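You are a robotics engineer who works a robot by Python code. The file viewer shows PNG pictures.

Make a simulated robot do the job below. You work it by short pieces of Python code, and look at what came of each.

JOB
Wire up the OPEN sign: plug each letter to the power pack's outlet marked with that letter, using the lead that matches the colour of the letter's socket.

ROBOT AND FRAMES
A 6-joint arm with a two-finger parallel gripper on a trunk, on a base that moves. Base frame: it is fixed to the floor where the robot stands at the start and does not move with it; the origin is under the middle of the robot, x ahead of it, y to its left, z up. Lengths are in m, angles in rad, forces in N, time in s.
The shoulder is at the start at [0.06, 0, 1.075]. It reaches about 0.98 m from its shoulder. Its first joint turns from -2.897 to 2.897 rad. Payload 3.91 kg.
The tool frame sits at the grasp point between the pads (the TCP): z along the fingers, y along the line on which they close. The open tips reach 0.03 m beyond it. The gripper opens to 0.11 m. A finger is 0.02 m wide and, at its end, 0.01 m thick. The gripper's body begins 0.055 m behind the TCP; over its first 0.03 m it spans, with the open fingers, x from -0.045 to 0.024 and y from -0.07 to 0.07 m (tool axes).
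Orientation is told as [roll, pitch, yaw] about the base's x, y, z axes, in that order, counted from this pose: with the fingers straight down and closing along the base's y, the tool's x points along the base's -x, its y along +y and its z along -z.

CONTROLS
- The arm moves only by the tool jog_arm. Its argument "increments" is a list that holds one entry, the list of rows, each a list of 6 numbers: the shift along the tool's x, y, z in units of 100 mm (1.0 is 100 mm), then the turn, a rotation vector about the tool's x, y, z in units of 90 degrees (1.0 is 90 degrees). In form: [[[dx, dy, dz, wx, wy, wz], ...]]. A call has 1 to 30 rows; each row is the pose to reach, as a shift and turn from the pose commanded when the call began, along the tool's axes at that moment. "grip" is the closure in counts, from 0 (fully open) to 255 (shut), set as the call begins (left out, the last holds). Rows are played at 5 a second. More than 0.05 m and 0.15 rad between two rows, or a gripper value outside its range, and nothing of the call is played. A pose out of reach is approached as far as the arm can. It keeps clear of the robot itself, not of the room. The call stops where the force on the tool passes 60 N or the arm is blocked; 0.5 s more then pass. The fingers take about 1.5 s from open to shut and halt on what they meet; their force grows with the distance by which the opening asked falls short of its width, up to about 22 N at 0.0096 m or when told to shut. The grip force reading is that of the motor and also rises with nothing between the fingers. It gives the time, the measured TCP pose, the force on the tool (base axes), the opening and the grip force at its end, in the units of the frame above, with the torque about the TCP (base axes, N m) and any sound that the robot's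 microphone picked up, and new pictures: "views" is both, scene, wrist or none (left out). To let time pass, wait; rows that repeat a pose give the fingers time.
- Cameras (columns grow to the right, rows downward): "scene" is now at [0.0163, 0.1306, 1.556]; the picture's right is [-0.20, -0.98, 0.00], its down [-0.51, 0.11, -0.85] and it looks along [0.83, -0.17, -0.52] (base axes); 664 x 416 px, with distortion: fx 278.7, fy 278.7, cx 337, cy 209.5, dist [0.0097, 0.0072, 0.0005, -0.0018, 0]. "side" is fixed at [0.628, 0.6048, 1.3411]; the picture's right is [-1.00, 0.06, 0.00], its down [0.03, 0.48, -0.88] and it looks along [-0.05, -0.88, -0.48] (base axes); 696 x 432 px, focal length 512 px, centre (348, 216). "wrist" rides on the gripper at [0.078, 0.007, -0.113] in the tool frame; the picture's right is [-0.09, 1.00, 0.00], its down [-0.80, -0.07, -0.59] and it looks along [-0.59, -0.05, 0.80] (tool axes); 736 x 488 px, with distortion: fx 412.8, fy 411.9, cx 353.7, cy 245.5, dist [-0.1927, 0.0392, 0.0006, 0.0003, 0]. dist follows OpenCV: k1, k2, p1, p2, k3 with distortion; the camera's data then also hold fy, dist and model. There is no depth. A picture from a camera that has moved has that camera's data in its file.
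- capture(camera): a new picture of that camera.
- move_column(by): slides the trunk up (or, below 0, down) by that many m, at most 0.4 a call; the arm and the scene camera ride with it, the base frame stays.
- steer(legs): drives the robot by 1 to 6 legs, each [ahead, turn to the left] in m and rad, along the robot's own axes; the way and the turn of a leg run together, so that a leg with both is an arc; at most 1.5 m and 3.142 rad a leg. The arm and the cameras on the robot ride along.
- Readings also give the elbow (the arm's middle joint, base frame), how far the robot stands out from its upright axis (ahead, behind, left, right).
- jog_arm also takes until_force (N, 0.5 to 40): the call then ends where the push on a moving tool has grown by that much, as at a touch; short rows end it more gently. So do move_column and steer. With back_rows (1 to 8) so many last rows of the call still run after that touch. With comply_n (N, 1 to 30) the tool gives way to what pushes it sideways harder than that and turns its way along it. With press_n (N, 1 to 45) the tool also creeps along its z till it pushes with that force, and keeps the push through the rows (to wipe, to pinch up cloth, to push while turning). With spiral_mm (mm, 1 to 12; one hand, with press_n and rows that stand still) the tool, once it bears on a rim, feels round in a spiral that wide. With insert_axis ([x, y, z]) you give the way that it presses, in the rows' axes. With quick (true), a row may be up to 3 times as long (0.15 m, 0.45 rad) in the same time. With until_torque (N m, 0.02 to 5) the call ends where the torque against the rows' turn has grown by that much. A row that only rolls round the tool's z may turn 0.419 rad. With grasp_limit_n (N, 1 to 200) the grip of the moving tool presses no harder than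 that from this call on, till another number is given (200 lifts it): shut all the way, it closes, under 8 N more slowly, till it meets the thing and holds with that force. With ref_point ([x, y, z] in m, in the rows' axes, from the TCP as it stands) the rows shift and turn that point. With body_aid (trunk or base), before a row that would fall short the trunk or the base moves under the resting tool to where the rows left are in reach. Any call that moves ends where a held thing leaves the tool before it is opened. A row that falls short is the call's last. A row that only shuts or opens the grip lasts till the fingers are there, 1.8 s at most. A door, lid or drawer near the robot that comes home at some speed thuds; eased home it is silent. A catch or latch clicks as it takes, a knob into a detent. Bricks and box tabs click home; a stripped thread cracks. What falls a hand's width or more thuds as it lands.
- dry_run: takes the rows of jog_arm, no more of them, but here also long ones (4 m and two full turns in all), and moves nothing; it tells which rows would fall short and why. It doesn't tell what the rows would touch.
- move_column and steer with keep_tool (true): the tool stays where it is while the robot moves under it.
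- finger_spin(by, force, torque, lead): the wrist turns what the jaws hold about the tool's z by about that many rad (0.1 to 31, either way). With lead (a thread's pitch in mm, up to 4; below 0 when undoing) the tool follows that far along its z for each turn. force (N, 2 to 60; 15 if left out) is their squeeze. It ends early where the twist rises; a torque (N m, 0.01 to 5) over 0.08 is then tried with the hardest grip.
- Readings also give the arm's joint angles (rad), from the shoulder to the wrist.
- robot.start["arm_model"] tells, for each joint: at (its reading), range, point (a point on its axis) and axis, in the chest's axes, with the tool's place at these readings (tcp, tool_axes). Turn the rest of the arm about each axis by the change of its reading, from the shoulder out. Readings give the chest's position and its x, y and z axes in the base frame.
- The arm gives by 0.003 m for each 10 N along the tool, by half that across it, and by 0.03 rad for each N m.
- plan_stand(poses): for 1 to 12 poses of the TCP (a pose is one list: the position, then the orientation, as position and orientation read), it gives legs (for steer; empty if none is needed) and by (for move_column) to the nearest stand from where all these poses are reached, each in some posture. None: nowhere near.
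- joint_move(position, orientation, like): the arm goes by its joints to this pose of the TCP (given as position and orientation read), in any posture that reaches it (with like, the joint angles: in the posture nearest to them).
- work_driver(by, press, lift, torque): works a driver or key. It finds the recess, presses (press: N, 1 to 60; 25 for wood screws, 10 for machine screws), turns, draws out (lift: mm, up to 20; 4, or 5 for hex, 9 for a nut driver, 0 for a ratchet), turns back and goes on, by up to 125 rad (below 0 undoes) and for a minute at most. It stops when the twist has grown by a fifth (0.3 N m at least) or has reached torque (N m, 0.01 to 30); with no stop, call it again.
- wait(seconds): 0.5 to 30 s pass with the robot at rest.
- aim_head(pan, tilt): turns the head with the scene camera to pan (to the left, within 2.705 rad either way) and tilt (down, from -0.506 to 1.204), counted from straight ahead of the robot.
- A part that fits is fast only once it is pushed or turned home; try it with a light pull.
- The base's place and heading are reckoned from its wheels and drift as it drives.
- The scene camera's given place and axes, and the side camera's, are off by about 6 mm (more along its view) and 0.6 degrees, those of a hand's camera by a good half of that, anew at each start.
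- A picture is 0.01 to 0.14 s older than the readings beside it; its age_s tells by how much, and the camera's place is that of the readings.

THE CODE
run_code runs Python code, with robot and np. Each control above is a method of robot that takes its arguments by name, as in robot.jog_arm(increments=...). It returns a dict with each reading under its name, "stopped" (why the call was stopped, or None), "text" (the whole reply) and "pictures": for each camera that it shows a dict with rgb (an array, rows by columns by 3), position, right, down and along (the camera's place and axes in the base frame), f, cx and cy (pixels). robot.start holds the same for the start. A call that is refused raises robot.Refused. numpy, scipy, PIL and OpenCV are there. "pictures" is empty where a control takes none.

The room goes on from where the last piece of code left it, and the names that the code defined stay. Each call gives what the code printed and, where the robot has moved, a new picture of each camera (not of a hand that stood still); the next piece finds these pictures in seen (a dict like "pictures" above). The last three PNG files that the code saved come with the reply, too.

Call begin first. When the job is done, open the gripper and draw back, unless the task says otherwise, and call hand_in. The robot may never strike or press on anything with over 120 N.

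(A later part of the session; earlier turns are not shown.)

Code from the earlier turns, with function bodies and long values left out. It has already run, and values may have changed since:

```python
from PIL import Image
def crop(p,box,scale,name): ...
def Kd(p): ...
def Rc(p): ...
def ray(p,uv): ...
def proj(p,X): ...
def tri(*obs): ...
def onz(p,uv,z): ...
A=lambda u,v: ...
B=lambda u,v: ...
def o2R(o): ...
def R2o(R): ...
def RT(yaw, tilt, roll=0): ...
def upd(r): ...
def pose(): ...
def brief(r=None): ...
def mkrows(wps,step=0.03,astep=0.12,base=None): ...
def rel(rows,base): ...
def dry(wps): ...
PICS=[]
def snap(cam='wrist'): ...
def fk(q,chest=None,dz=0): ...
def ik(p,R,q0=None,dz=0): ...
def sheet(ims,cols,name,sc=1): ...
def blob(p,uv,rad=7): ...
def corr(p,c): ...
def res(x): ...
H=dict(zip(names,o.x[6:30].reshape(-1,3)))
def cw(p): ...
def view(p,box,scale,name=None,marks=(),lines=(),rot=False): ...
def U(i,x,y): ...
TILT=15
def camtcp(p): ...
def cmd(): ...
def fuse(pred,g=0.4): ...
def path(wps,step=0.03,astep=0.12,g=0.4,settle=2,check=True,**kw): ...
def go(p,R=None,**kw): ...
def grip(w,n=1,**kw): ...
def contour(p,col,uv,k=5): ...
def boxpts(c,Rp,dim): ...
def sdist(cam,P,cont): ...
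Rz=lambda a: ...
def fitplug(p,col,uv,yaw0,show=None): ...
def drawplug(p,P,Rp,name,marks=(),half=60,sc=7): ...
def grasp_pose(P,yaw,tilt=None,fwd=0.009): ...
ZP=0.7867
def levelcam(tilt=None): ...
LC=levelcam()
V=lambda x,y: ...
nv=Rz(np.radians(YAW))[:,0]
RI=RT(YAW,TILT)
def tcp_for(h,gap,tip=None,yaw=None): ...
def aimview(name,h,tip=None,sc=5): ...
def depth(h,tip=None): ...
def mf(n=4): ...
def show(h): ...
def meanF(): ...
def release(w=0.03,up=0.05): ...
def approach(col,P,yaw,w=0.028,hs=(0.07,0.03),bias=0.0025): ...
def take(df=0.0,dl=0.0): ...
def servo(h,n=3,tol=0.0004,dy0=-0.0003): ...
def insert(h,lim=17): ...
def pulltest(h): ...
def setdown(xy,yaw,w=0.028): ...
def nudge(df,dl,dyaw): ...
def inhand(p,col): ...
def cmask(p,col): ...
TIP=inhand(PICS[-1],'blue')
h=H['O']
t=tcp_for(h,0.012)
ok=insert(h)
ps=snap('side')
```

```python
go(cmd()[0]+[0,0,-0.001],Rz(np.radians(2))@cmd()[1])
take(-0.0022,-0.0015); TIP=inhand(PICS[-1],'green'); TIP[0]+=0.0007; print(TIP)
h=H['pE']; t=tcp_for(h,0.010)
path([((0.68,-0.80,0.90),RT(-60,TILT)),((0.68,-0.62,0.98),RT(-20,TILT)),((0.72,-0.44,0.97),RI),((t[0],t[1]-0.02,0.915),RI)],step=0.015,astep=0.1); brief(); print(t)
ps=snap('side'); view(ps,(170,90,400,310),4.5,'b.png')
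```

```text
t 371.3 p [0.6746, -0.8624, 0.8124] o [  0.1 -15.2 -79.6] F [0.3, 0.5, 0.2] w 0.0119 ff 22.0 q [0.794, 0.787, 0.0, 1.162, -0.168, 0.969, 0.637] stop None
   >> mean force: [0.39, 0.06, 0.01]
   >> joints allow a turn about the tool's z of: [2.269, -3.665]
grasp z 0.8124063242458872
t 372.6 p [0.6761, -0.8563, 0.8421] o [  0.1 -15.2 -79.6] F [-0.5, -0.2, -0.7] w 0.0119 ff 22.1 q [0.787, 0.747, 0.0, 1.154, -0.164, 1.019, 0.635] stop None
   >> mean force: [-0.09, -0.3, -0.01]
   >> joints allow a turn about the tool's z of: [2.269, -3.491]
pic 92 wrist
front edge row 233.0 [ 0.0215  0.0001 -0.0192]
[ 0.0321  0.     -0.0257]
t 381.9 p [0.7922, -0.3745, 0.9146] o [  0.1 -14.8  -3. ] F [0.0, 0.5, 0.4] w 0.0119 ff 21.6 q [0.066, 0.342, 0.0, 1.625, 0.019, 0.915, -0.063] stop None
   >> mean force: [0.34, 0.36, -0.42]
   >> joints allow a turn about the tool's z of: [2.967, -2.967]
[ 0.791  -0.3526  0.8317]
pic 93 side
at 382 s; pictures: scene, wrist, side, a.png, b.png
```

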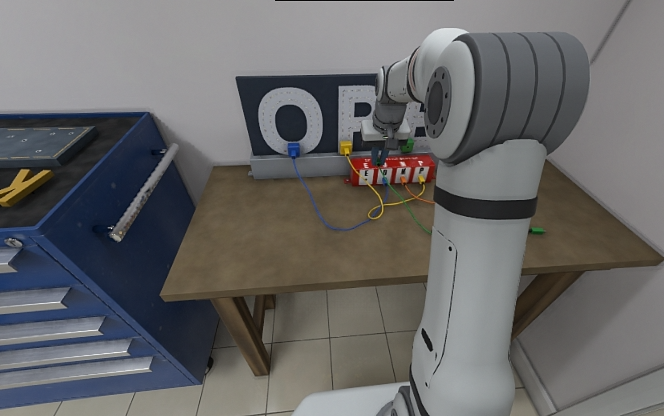

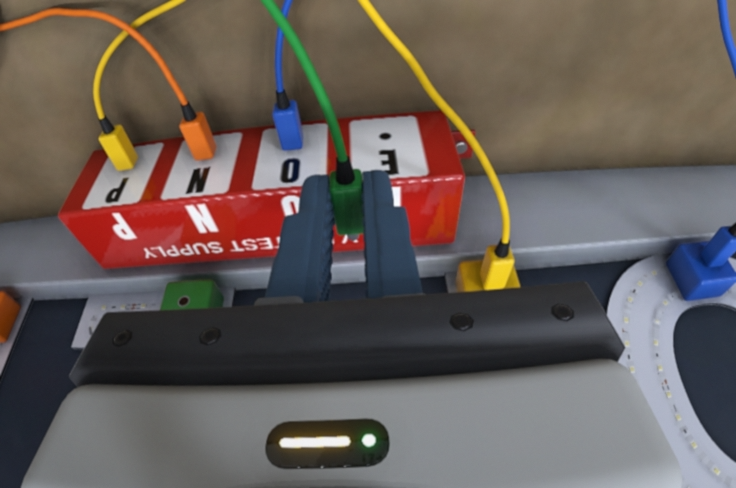

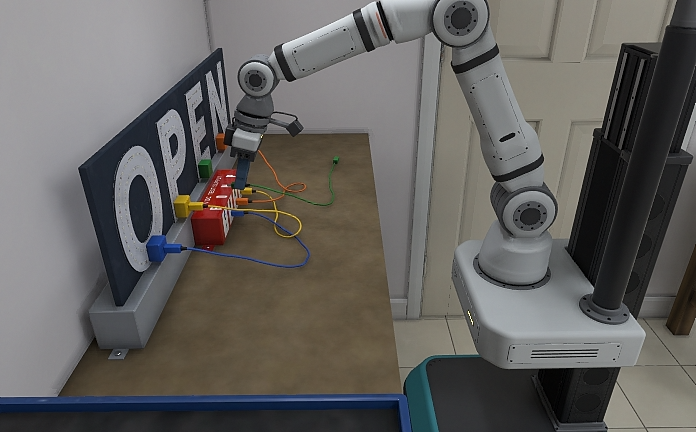

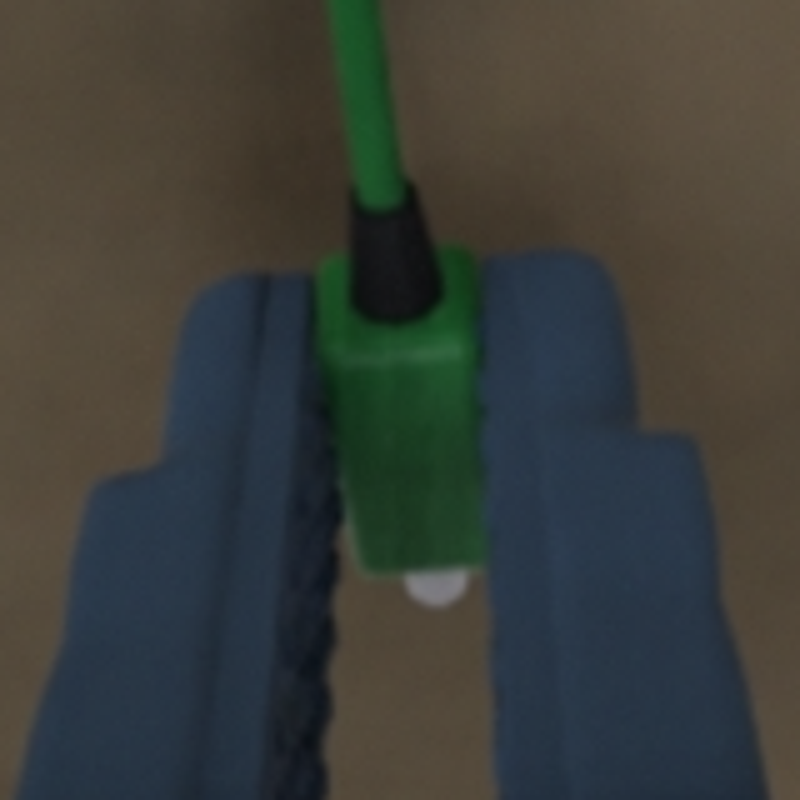

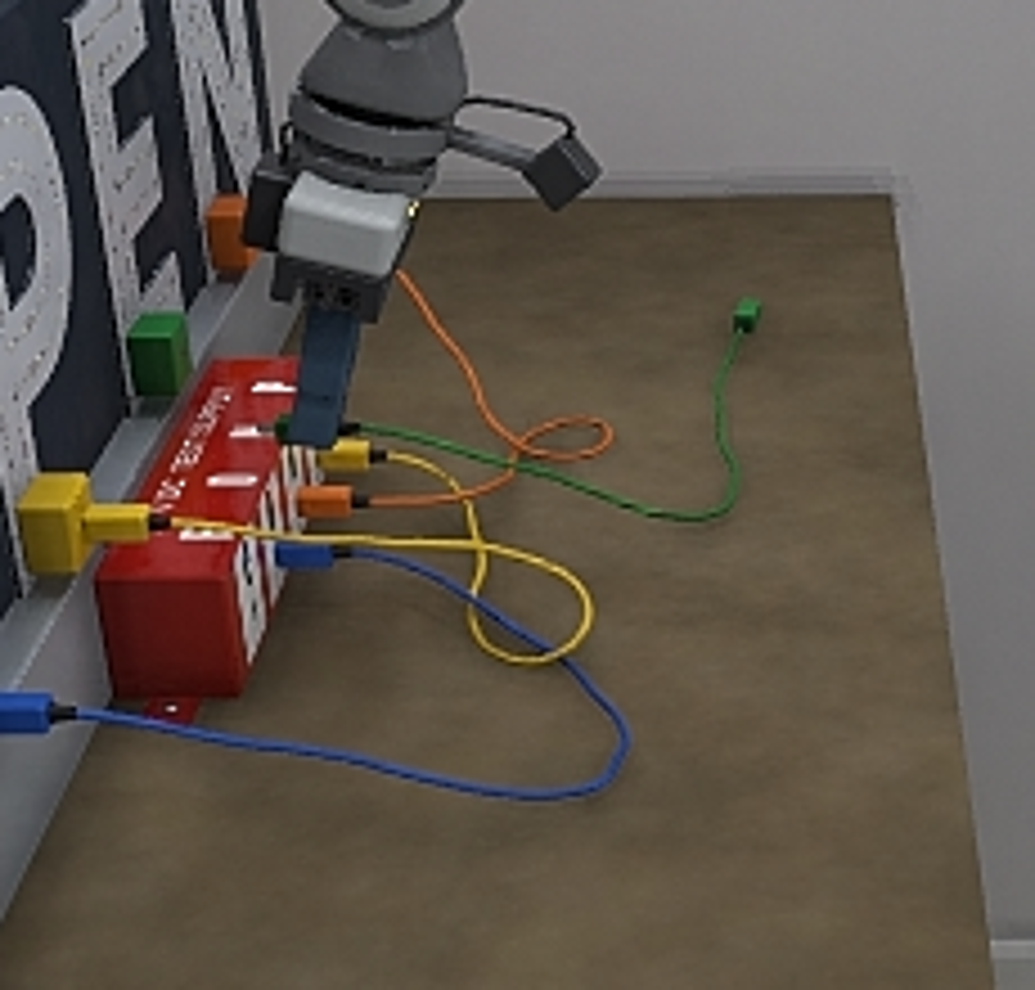

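```python
go((t[0],t[1]-0.016,0.845),RI,step=0.008); brief()
go(t,RI,step=0.005); brief()
p=aimview('a.png',h)
ps=snap('side'); view(ps,(170,140,310,260),7,'b.png')
```

```text
t 384.2 p [0.7884, -0.3673, 0.8467] o [  0.1 -14.8  -3. ] F [0.0, -0.4, 0.1] w 0.0119 ff 22.3 q [0.054, 0.398, 0.0, 1.74, 0.019, 0.744, -0.054] stop None
   >> mean force: [-0.19, 0.02, -0.51]
   >> joints allow a turn about the tool's z of: [2.967, -2.967]
t 385.8 p [0.7903, -0.3529, 0.8319] o [  0.2 -14.8  -2.8] F [0.3, -0.7, -0.9] w 0.0119 ff 21.8 q [0.026, 0.415, 0.0, 1.756, 0.007, 0.71, -0.017] stop None
   >> mean force: [-0.36, -0.06, -0.38]
   >> joints allow a turn about the tool's z of: [2.967, -2.967]
pic 94 wrist
hole pred [352.7876 248.1969] seen [353.2 250. ] axis [array([352.1356, 236.8932]), array([354.3174, 252.7592])]
pic 95 side
at 386 s; pictures: scene, wrist, side, a.png, b.png
```

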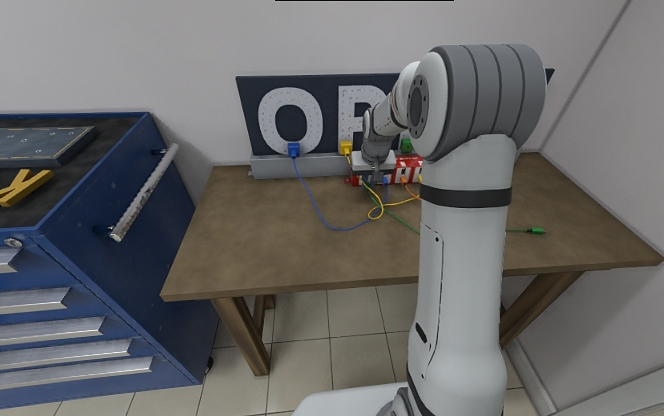

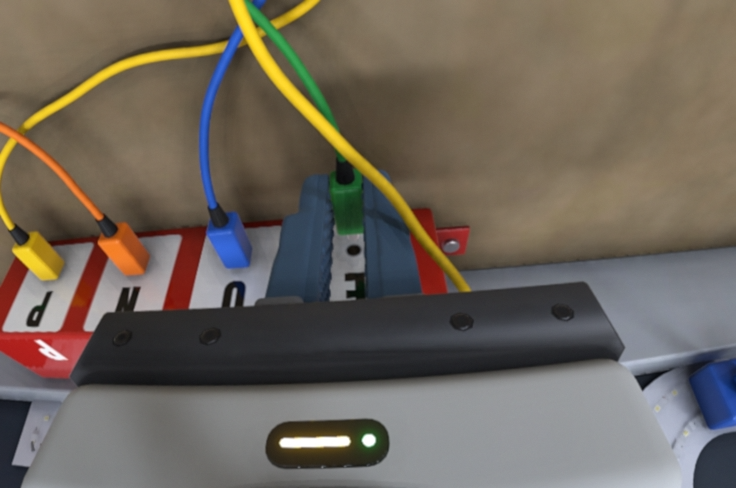

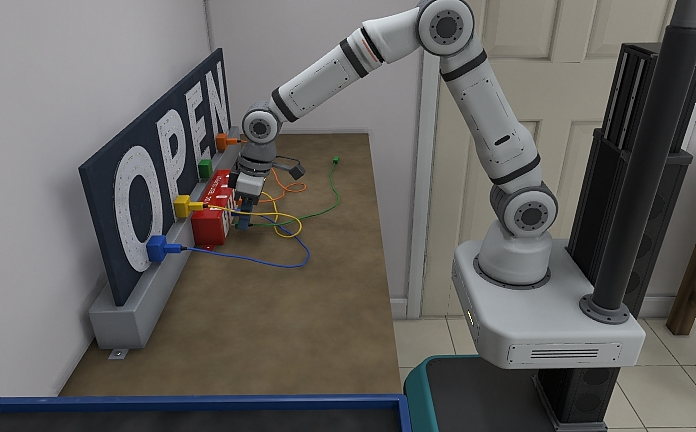

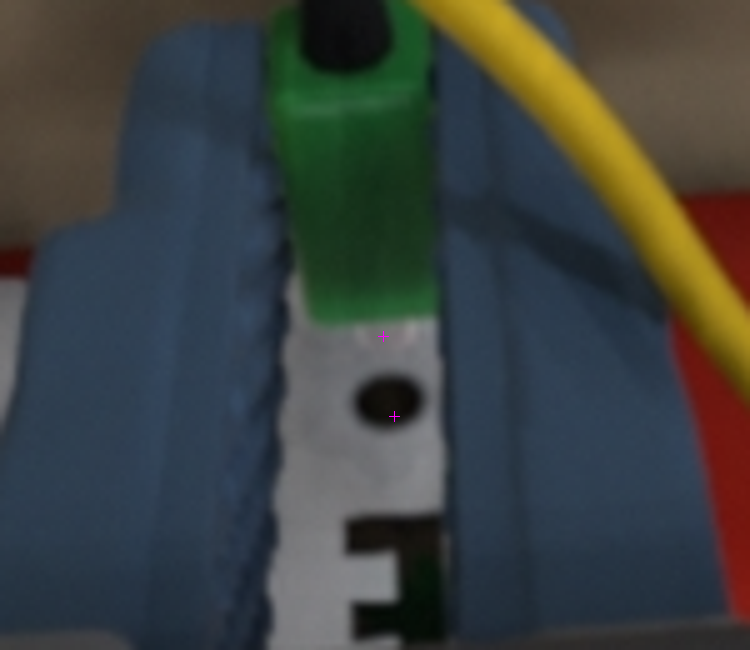

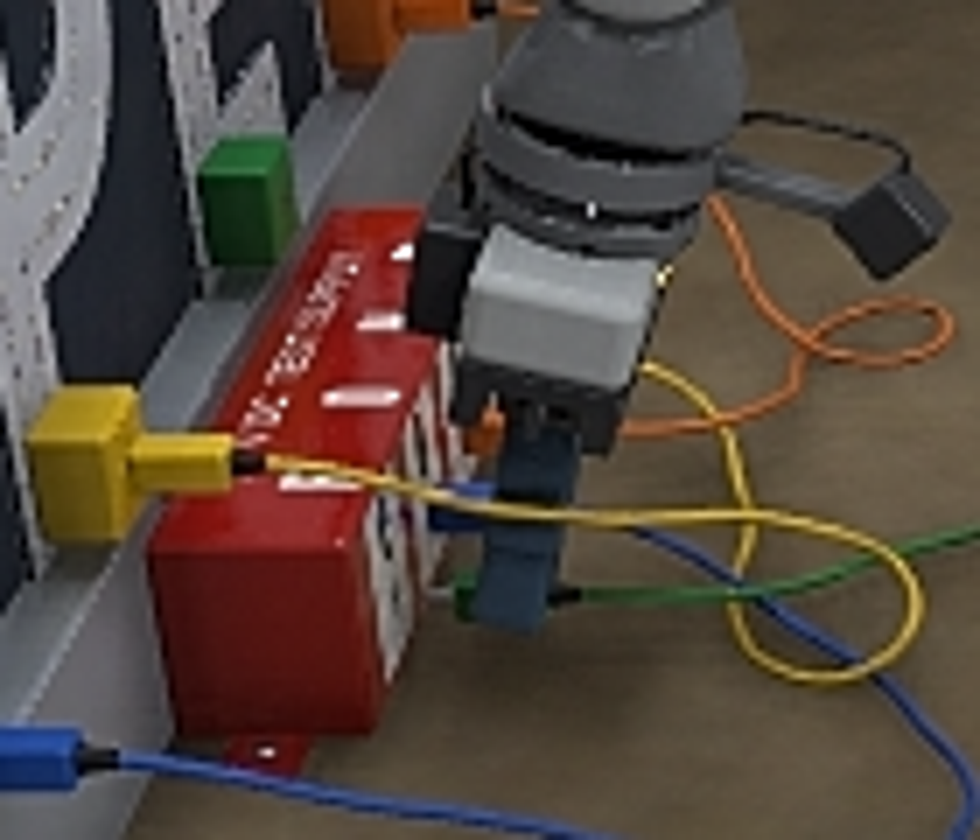

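```python
servo(h,n=3,tol=0.0006,dy0=-0.0002); ok=insert(h)
if ok: pulltest(h)
ps=snap('side'); view(ps,(170,140,310,260),7,'b.png')
```

```text
pic 96 wrist
gap 10.5 uv [353.3 249.9] err y,z [-0.54 -0.59]
pic 97 wrist
gap 10.3 uv [352.8 250.8] err y,z [-0.77  0.09]
pic 98 wrist
gap 10.0 uv [355.3 249.7] err y,z [ 0.44 -0.22]
depth [-1.8 -0.1  1.1] F [0.2, -0.5, 0.2] T [0.02, 0.0, -0.02] w 0.0119 ['mean force: [-0.02, -0.12, -0.23]']
depth [-1.4 -1.2 -0.9] F [-0.3, -0.9, 2.6] T [-0.03, -0.05, 0.01] w 0.0119 ['mean force: [-0.85, -0.47, 2.52]']
depth [-0.6 -1.2 -0.7] F [-3.0, 0.4, 2.7] T [0.0, -0.02, -0.03] w 0.0119 ['mean force: [-2.52, 0.36, 3.41]']
depth [ 1.6  0.2 -0.2] F [-4.2, -1.5, 3.8] T [-0.07, 0.02, -0.06] w 0.0119 ['mean force: [-4.35, -1.46, 3.27]']
depth [ 1.7  0.2 -0.1] F [-4.5, 0.2, 1.0] T [-0.01, 0.07, -0.01] w 0.0119 ['mean force: [-4.46, 0.35, 1.47]']
depth [ 2.3 -0.2  0.2] F [-6.6, 0.5, 1.4] T [-0.01, 0.13, -0.01] w 0.0119 ['mean force: [-5.92, 0.76, 0.93]']
depth [ 2.6 -1.   1. ] F [-8.7, 1.2, 2.9] T [-0.01, 0.11, 0.0] w 0.0119 ['mean force: [-8.68, 1.06, 2.76]']
depth [ 3.1 -1.1  1.1] F [-10.4, -1.1, 3.2] T [-0.03, 0.18, -0.04] w 0.0119 ['mean force: [-10.19, 0.13, 2.72]']
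depth [ 4.9 -1.  -0.5] F [-13.0, 0.4, 1.2] T [0.04, 0.28, 0.02] w 0.0119 ['mean force: [-12.36, 1.34, 0.97]']
depth [ 6.7 -1.   1.1] F [-9.2, -1.5, -0.3] T [-0.05, 0.23, -0.03] w 0.0119 ['mean force: [-9.04, -0.89, -0.49]', 'heard: snap']
depth [ 8.8 -1.   1.1] F [-9.5, 1.5, -0.1] T [0.03, 0.27, 0.02] w 0.0119 ['mean force: [-9.61, 1.29, -0.66]']
depth [ 8.8 -0.8  1. ] F [-14.4, -0.7, -0.8] T [0.0, 0.32, -0.06] w 0.0119 ['mean force: [-15.82, -0.23, 0.0]']
snapped True
depth [ 8.9 -1.   1. ] F [-9.9, 1.4, 0.6] T [0.03, 0.22, 0.03] w 0.0119 ['mean force: [-10.52, 1.46, 1.28]']
depth [ 8.9 -1.   1.1] F [-0.5, 0.6, -2.4] T [0.02, 0.1, -0.03] w 0.0119 ['mean force: [-0.51, -0.03, -2.22]']
depth [ 8.8 -0.9  1.1] F [1.5, 2.0, -0.6] T [0.02, -0.01, 0.11] w 0.0119 ['mean force: [1.51, 1.77, -0.74]']
depth [ 8.9 -0.9  1.1] F [-0.8, 2.7, -0.5] T [0.07, 0.03, 0.02] w 0.0119 ['mean force: [0.12, 2.39, -0.19]']
depth [ 8.9 -0.9  1.1] F [2.1, 3.1, -2.6] T [0.08, -0.01, 0.05] w 0.0119 ['mean force: [2.72, 2.19, -1.86]']
pic 99 side
at 408 s; pictures: scene, wrist, side, a.png, b.png
```

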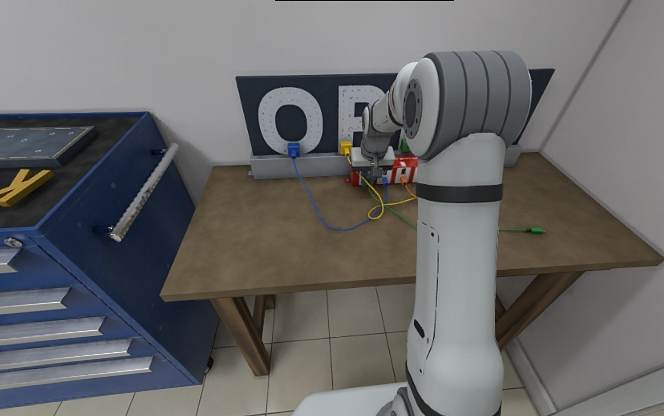

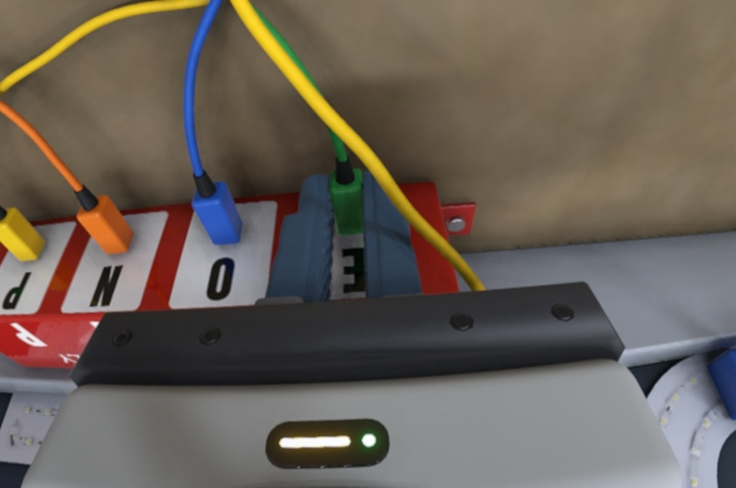

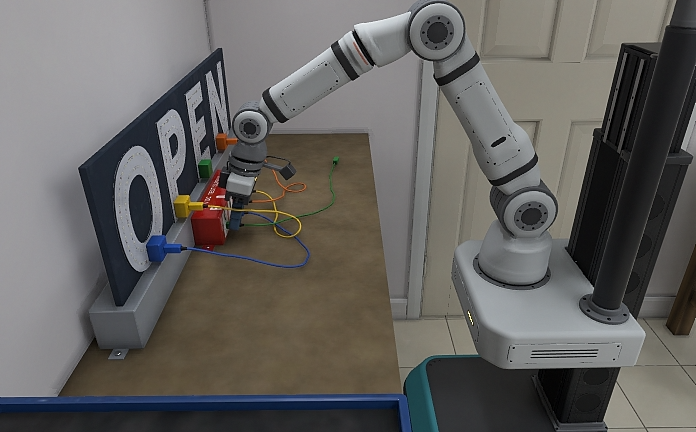

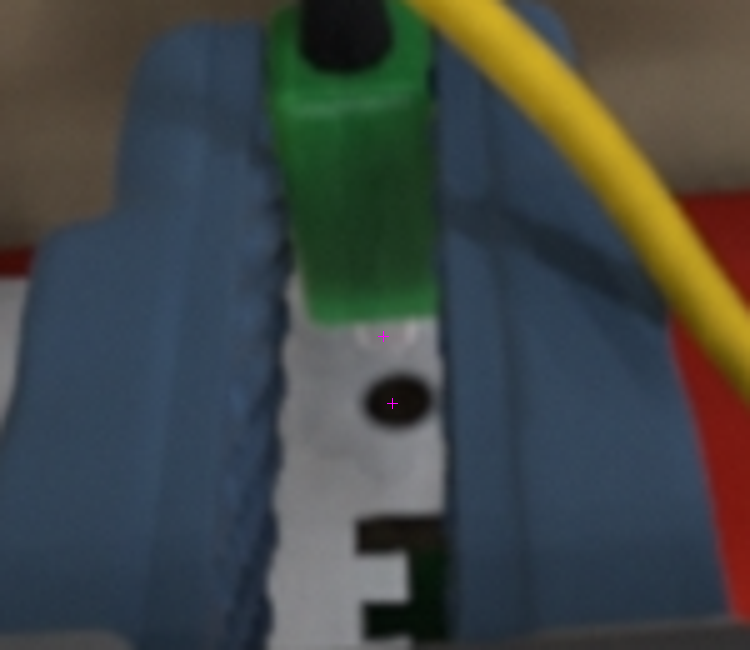

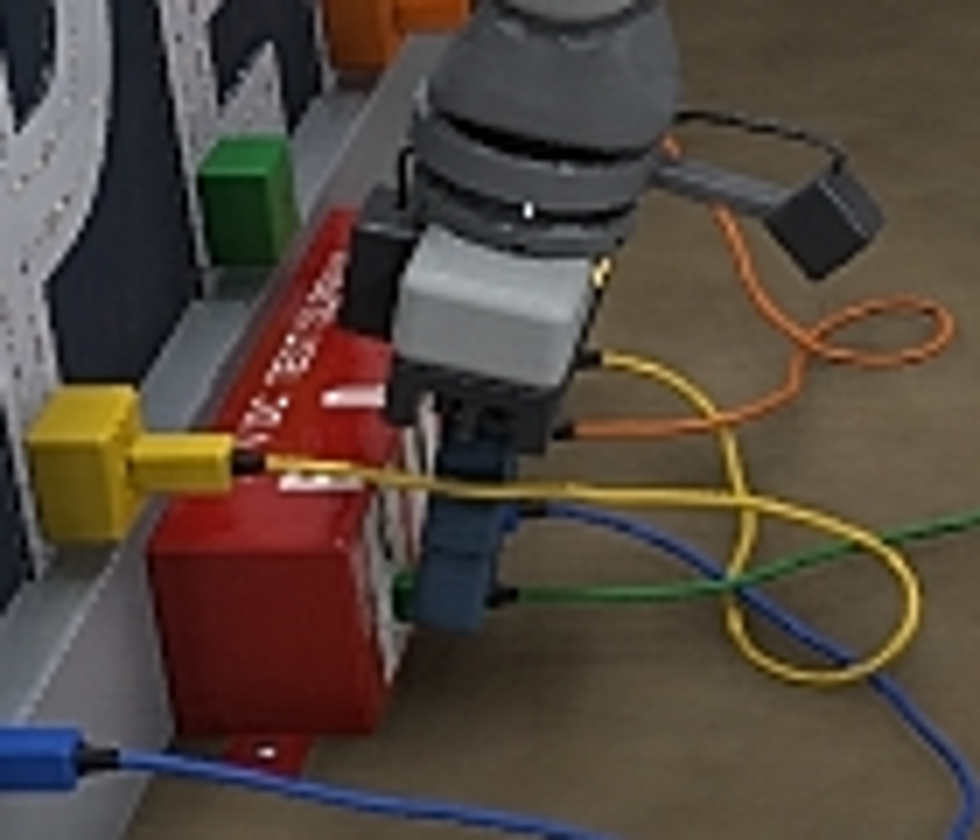

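```python
release(w=0.024,up=0.09)
Pg2=onz(ps,(336,160),0.787)+np.array([0.003,0.003,0]); print(Pg2)
path([((0.74,-0.40,0.98),RI),((0.62,-0.62,0.96),RT(-60,TILT)),((Pg2[0],Pg2[1]+0.02,0.89),RT(-100,TILT))]); p=snap()
uv=proj(cw(p),Pg2)[0]; print(uv)
Pg2,yg2=fitplug(p,'green',uv,-100)
Pg2,yg2=approach('green',Pg2,yg2,hs=(0.035,),bias=0.004)
```

```text
before release [2.23 0.14 0.08]
width 0.0241 [-0.18 -0.21 -0.29]
[]
[ 0.5812 -0.7432  0.787 ]
pic 100 wrist
[349.8636 116.3216]
Traceback (most recent call last):
  File "code54", line 6, in <module>
    Pg2,yg2=fitplug(p,'green',uv,-100)
            ~~~~~~~^^^^^^^^^^^^^^^^^^^
  File "code16", line 4, in fitplug
    c=cw(p); k=contour(p,col,uv); x0=onz(c,uv,ZP)
               ~~~~~~~^^^^^^^^^^
  File "code15", line 27, in contour
    l=lab[int(uv[1]),int(uv[0])]; assert l>0
                                         ^^^
AssertionError
at 417 s; pictures: scene, wrist, side
```

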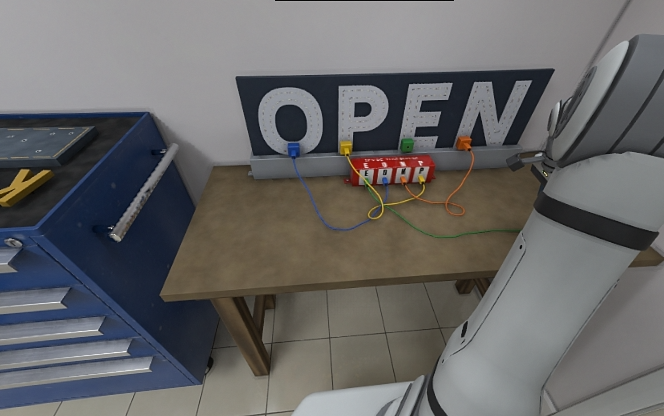

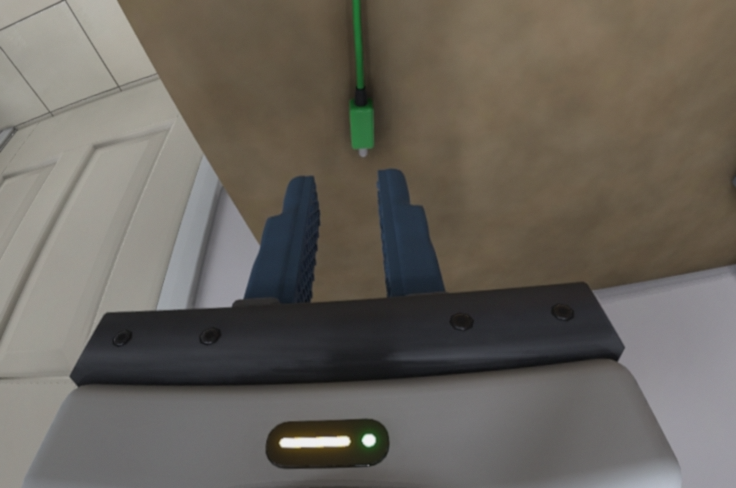

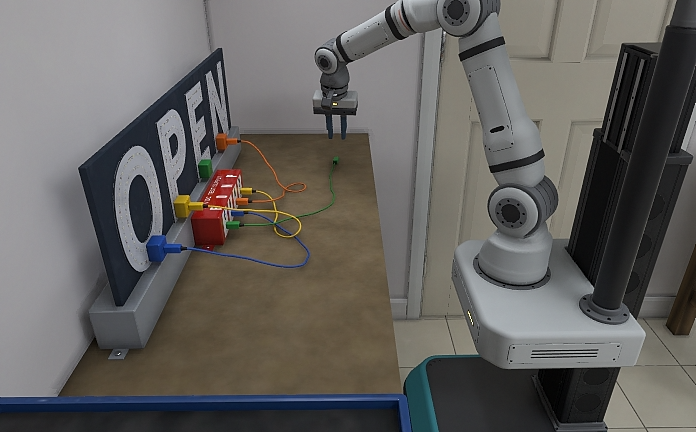

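```python
Pg2,yg2=fitplug(p,'green',(362,128),-100)
Pg2,yg2=approach('green',Pg2,yg2,hs=(0.035,),bias=0.004)
```

```text
green [ 0.585  -0.7546  0.7867] -103.3 rms 2.12
pic 101 wrist
green [ 0.5844 -0.7525  0.7867] -104.1 rms 2.21
t 420.5 p [0.5876, -0.7401, 0.8121] o [   0.1  -15.  -104.1] F [0.4, 0.2, 0.0] w 0.028 ff 0.0 q [0.731, 0.468, 0.0, 1.731, -0.307, 0.833, 1.241] stop None
   >> mean force: [0.03, -0.25, -0.22]
   >> joints allow a turn about the tool's z of: [1.745, -4.189]
pic 102 wrist
at 421 s; pictures: scene, wrist, side, a.png, b.png
```

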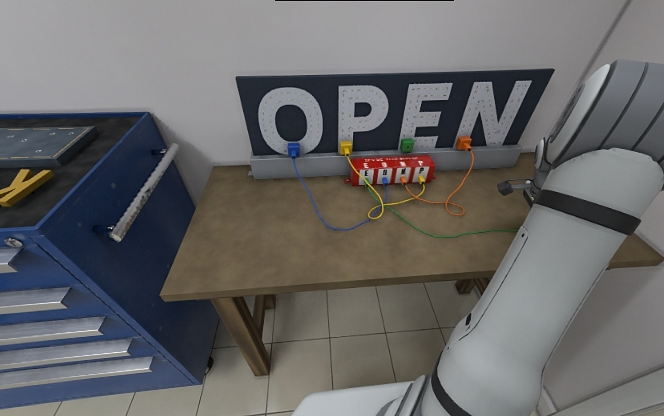

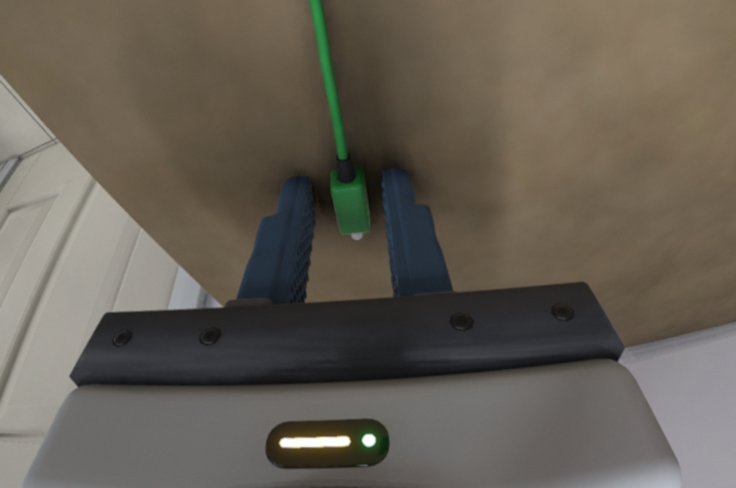

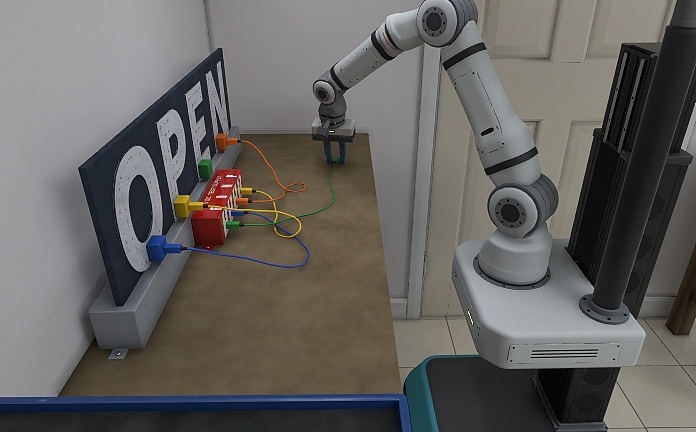

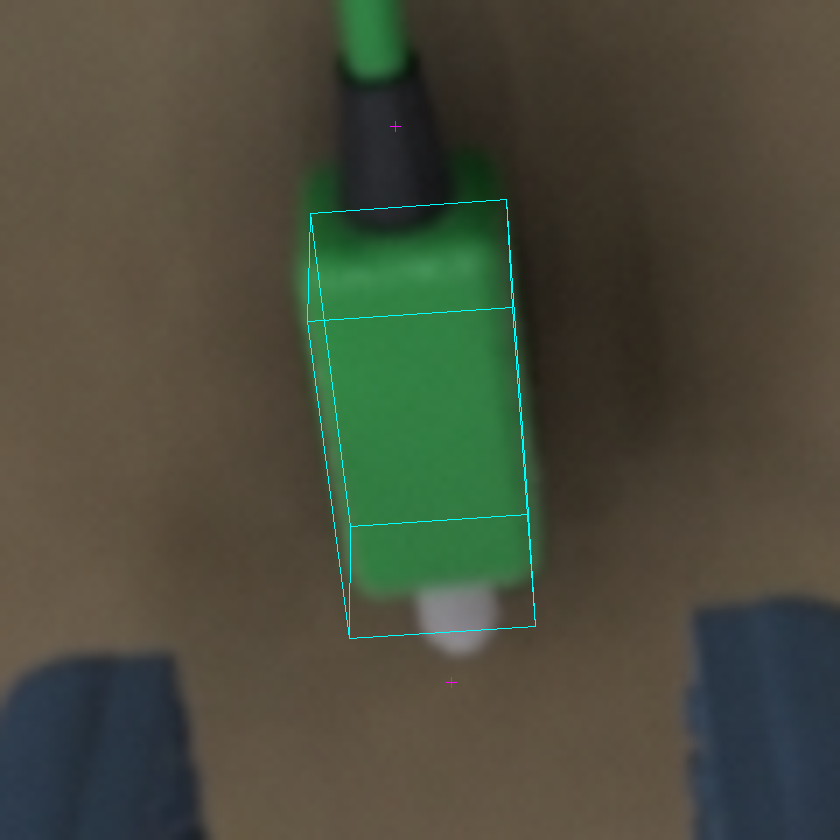

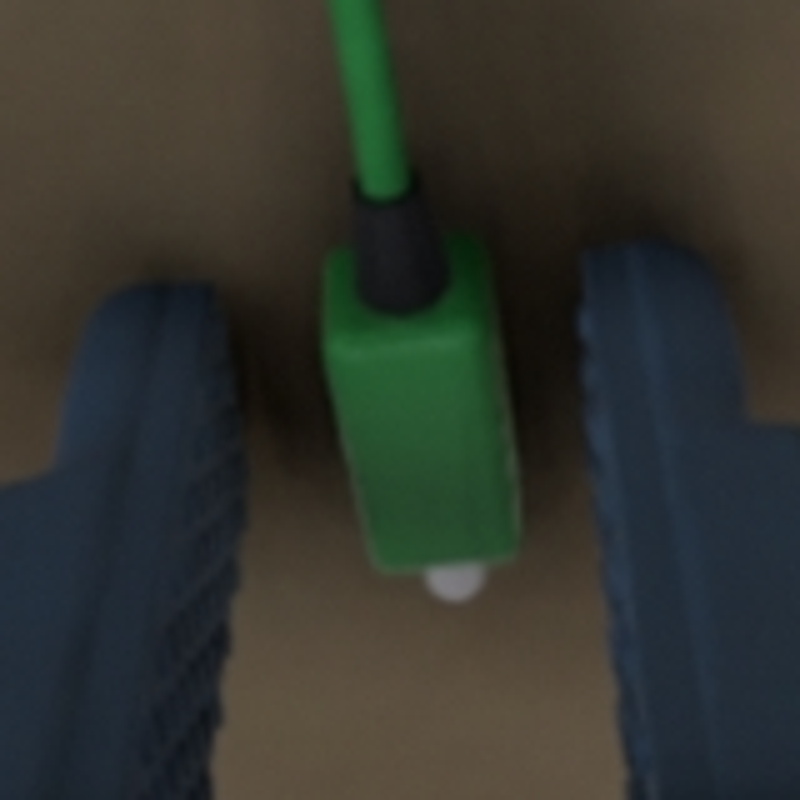

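```python
go(cmd()[0],Rz(np.radians(2))@cmd()[1])
take(-0.0003,0.0015); TIP=inhand(PICS[-1],'green'); TIP[0]+=0.0007; TIP[2]+=0.0004; print(TIP); Image.open('a.png').save('c.png')
h=H['E']; t=tcp_for(h,0.012)
path([((0.60,-0.68,0.92),RT(-80,TILT)),((0.68,-0.56,0.96),RT(-35,TILT)),((0.78,-0.49,0.93),RI),(t-nv*0.02,RI),(t,RI)],step=0.015,astep=0.1); brief(); print(t)
p=aimview('a.png',h)
ps=snap('side'); view(ps,(170,70,400,290),4.5,'b.png')
```

```text
t 424.0 p [0.5889, -0.7414, 0.8148] o [   0.1  -14.9 -102.2] F [0.1, -0.9, 0.9] w 0.0117 ff 22.0 q [0.731, 0.466, 0.0, 1.73, -0.302, 0.827, 1.204] stop None
   >> mean force: [-0.12, 0.25, 0.66]
   >> joints allow a turn about the tool's z of: [1.745, -4.189]
grasp z 0.8135775242458874
t 425.3 p [0.5908, -0.7332, 0.843] o [   0.1  -14.9 -102.2] F [0.0, -0.3, -0.4] w 0.0117 ff 22.0 q [0.719, 0.422, 0.0, 1.712, -0.288, 0.89, 1.192] stop None
   >> mean force: [-0.04, -0.05, -0.28]
   >> joints allow a turn about the tool's z of: [1.745, -4.189]
pic 103 wrist
front edge row 216.7 [ 0.0126  0.0009 -0.0204]
[ 0.0232  0.     -0.0265]
t 432.8 p [0.8432, -0.4866, 0.9035] o [ -0.2 -15.2  -2.7] F [-0.2, 0.1, 0.6] w 0.0117 ff 22.2 q [0.244, 0.531, 0.0, 1.361, 0.072, 0.993, -0.267] stop None
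   >> mean force: [0.01, 0.21, -0.2]
   >> joints allow a turn about the tool's z of: [3.142, -2.618]
[ 0.8445 -0.4872  0.9064]
pic 104 wrist
hole pred [350.4339 245.1075] seen [350.1 243.9] axis [array([350.3258, 222.6711]), array([352.6707, 239.7792])]
pic 105 side
at 433 s; pictures: scene, wrist, side, c.png, a.png, b.png
```

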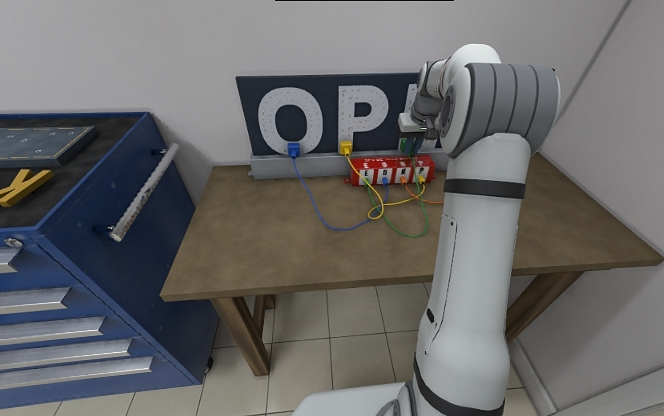

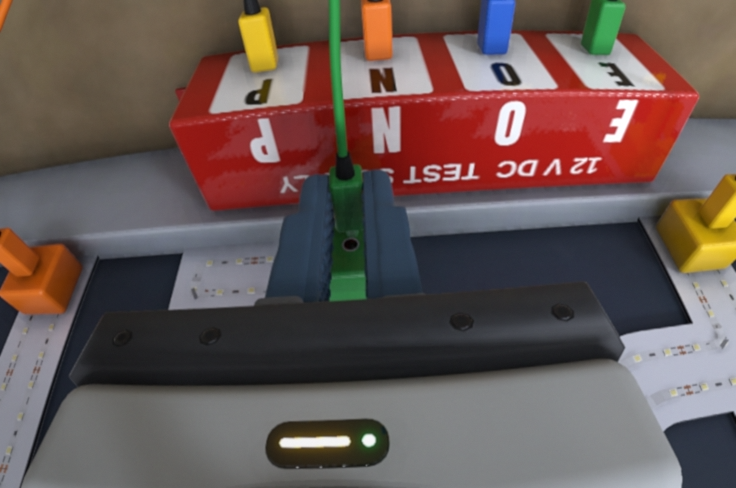

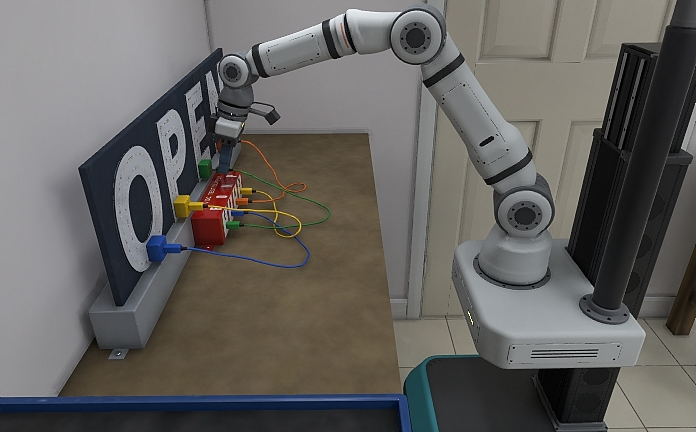

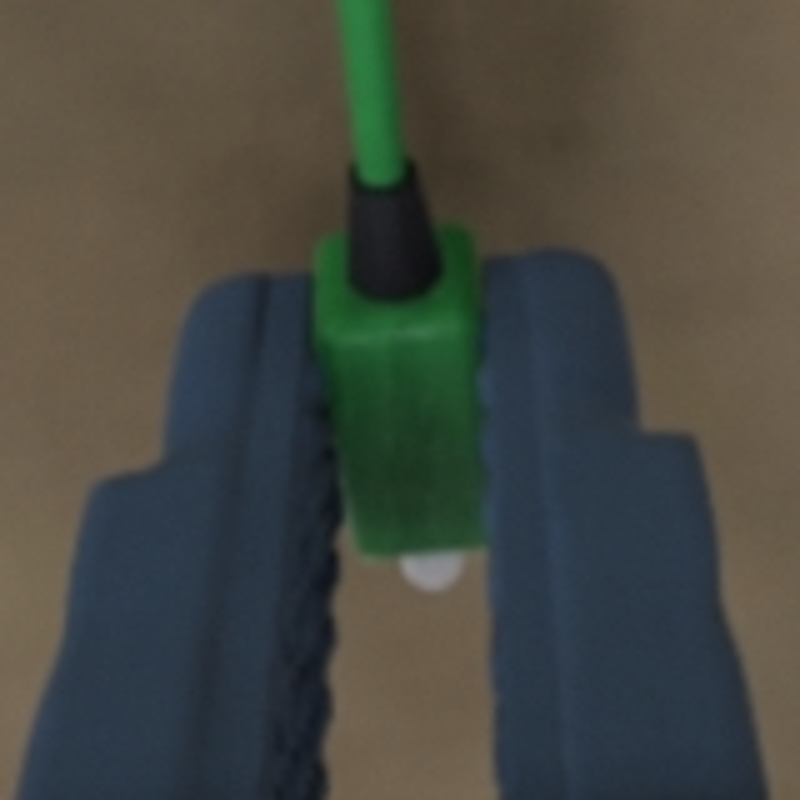

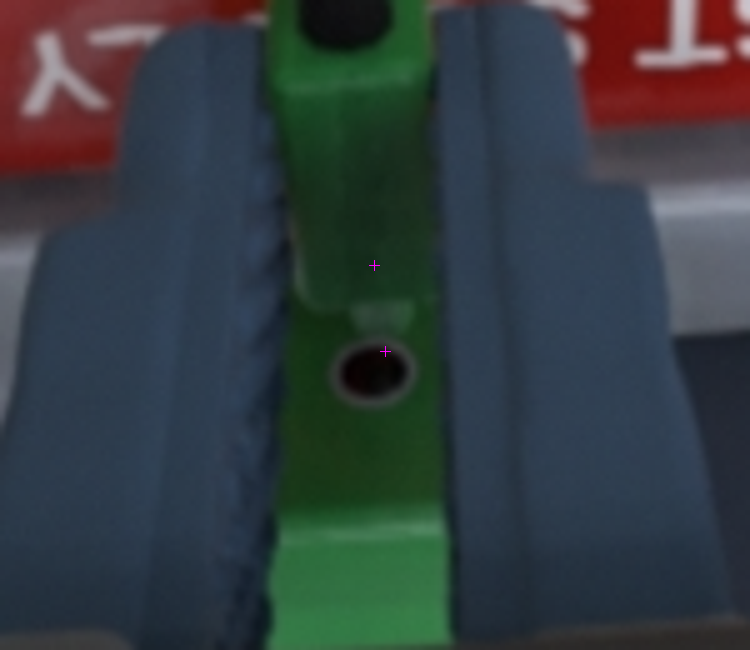

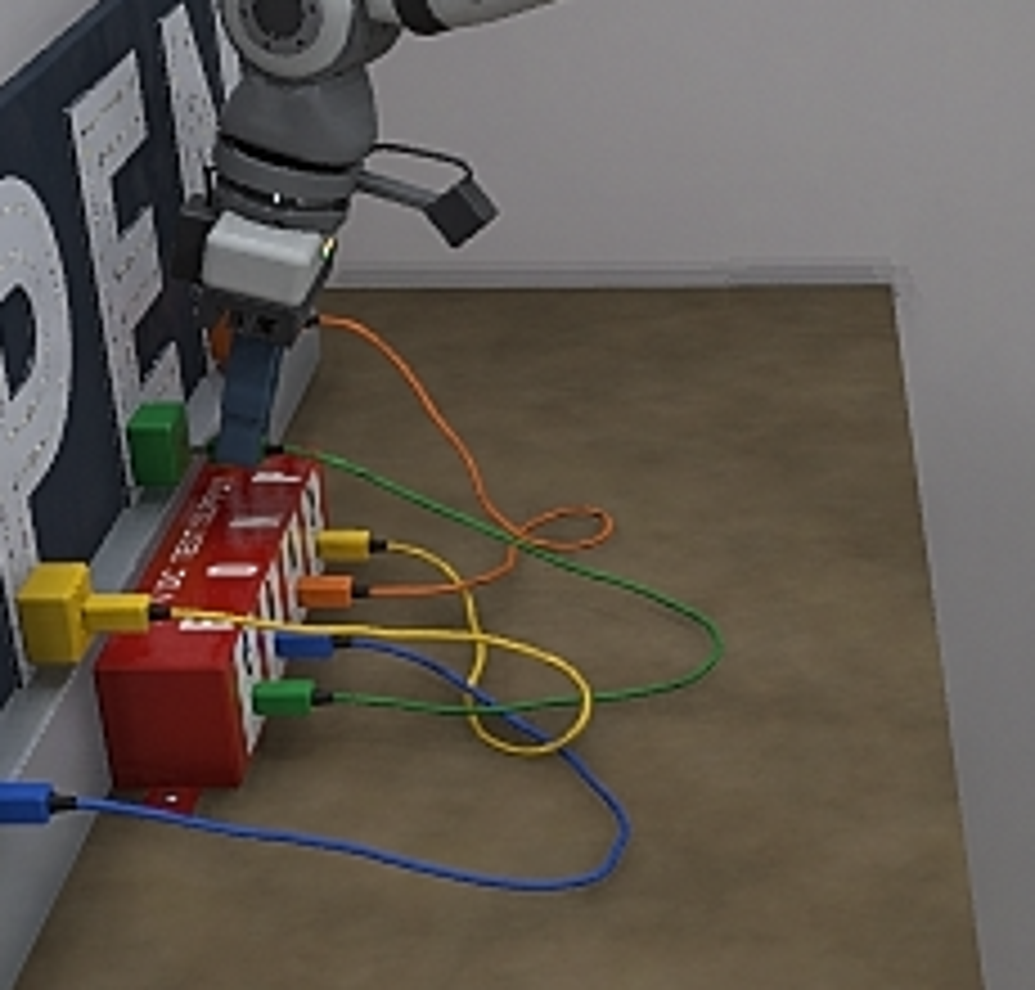

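```python
zc=-0.0265; X=onz(LC,(350.5,229.9),zc+0.0065); TIP=np.array([X[0]+0.0106,0,zc]); print(TIP)
t=tcp_for(h,0.012); go(t,RI,step=0.004); brief()
servo(h,n=3,tol=0.0006,dy0=-0.0002); ok=insert(h)
if ok: pulltest(h)
ps=snap('side'); view(ps,(170,110,290,230),8,'b.png')
```

```text
[ 0.031   0.     -0.0265]
t 433.6 p [0.8367, -0.4859, 0.9055] o [  0.1 -14.7  -2.7] F [0.4, 0.7, -0.8] w 0.0117 ff 21.9 q [0.246, 0.513, 0.0, 1.382, 0.07, 0.995, -0.267] stop None
   >> mean force: [-0.3, 0.24, 0.05]
   >> joints allow a turn about the tool's z of: [3.142, -2.618]
pic 106 wrist
gap 12.1 uv [348.9 251.4] err y,z [-2.71  0.45]
pic 107 wrist
gap 12.8 uv [357.5 251.3] err y,z [1.36 0.25]
pic 108 wrist
gap 12.7 uv [350.9 252.1] err y,z [-1.8   0.55]
depth [-2.  -2.7  0.3] F [0.0, -0.6, -0.8] T [0.02, -0.02, 0.01] w 0.0117 ['mean force: [0.3, 0.02, -0.38]']
depth [-0.5 -1.5 -0.1] F [-0.6, 0.5, -0.8] T [0.03, 0.04, 0.05] w 0.0117 ['mean force: [-1.48, 1.05, 0.31]']
depth [ 0.2 -0.3  1.4] F [-2.1, 2.8, -0.7] T [0.11, 0.07, 0.09] w 0.0117 ['mean force: [-2.44, 3.51, -0.53]']
depth [ 0.7 -0.8  0.6] F [-4.2, 3.1, 0.5] T [0.15, 0.1, 0.1] w 0.0117 ['mean force: [-3.95, 2.78, 0.38]']
depth [ 3.6 -0.5  0.3] F [-8.3, 2.6, 0.5] T [0.08, 0.19, 0.09] w 0.0117 ['mean force: [-7.7, 4.0, 0.89]']
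depth [ 2.5 -1.4  0. ] F [-9.7, 4.0, 0.7] T [0.08, 0.21, 0.12] w 0.0117 ['mean force: [-9.37, 4.02, 0.48]']
depth [ 2.8 -1.4 -0. ] F [-11.1, 2.2, 2.6] T [0.01, 0.21, 0.04] w 0.0117 ['mean force: [-10.79, 2.17, 2.83]']
depth [ 6.3 -0.3  0.7] F [-8.4, 1.6, 0.1] T [0.07, 0.22, 0.07] w 0.0117 ['mean force: [-8.81, 2.08, 0.67]']
depth [ 8.3 -0.2  0.6] F [-8.9, 1.6, 1.2] T [0.01, 0.23, 0.06] w 0.0117 ['mean force: [-9.15, 1.62, 0.33]', 'heard: snap']
depth [ 7.8 -1.1  1.7] F [-11.9, 1.5, -1.3] T [0.03, 0.32, 0.0] w 0.0117 ['mean force: [-10.49, 1.68, -1.29]']
depth [ 7.8 -1.   1.6] F [-14.4, 0.3, -1.9] T [-0.06, 0.34, -0.04] w 0.0117 ['mean force: [-14.56, 0.46, -1.81]']
snapped True
depth [ 7.8 -1.   1.7] F [-6.1, -0.2, -1.0] T [0.02, 0.17, 0.0] w 0.0117 ['mean force: [-5.69, 1.02, -0.94]']
depth [ 7.8 -1.   1.6] F [-1.4, 0.1, -1.8] T [0.03, 0.07, -0.01] w 0.0117 ['mean force: [-1.25, 0.16, -1.68]']
depth [ 7.8 -1.2  1.7] F [4.0, 2.3, -2.2] T [0.07, -0.08, 0.05] w 0.0117 ['mean force: [4.45, 1.33, -2.21]']
pic 109 side
at 453 s; pictures: scene, wrist, side, a.png, b.png
```

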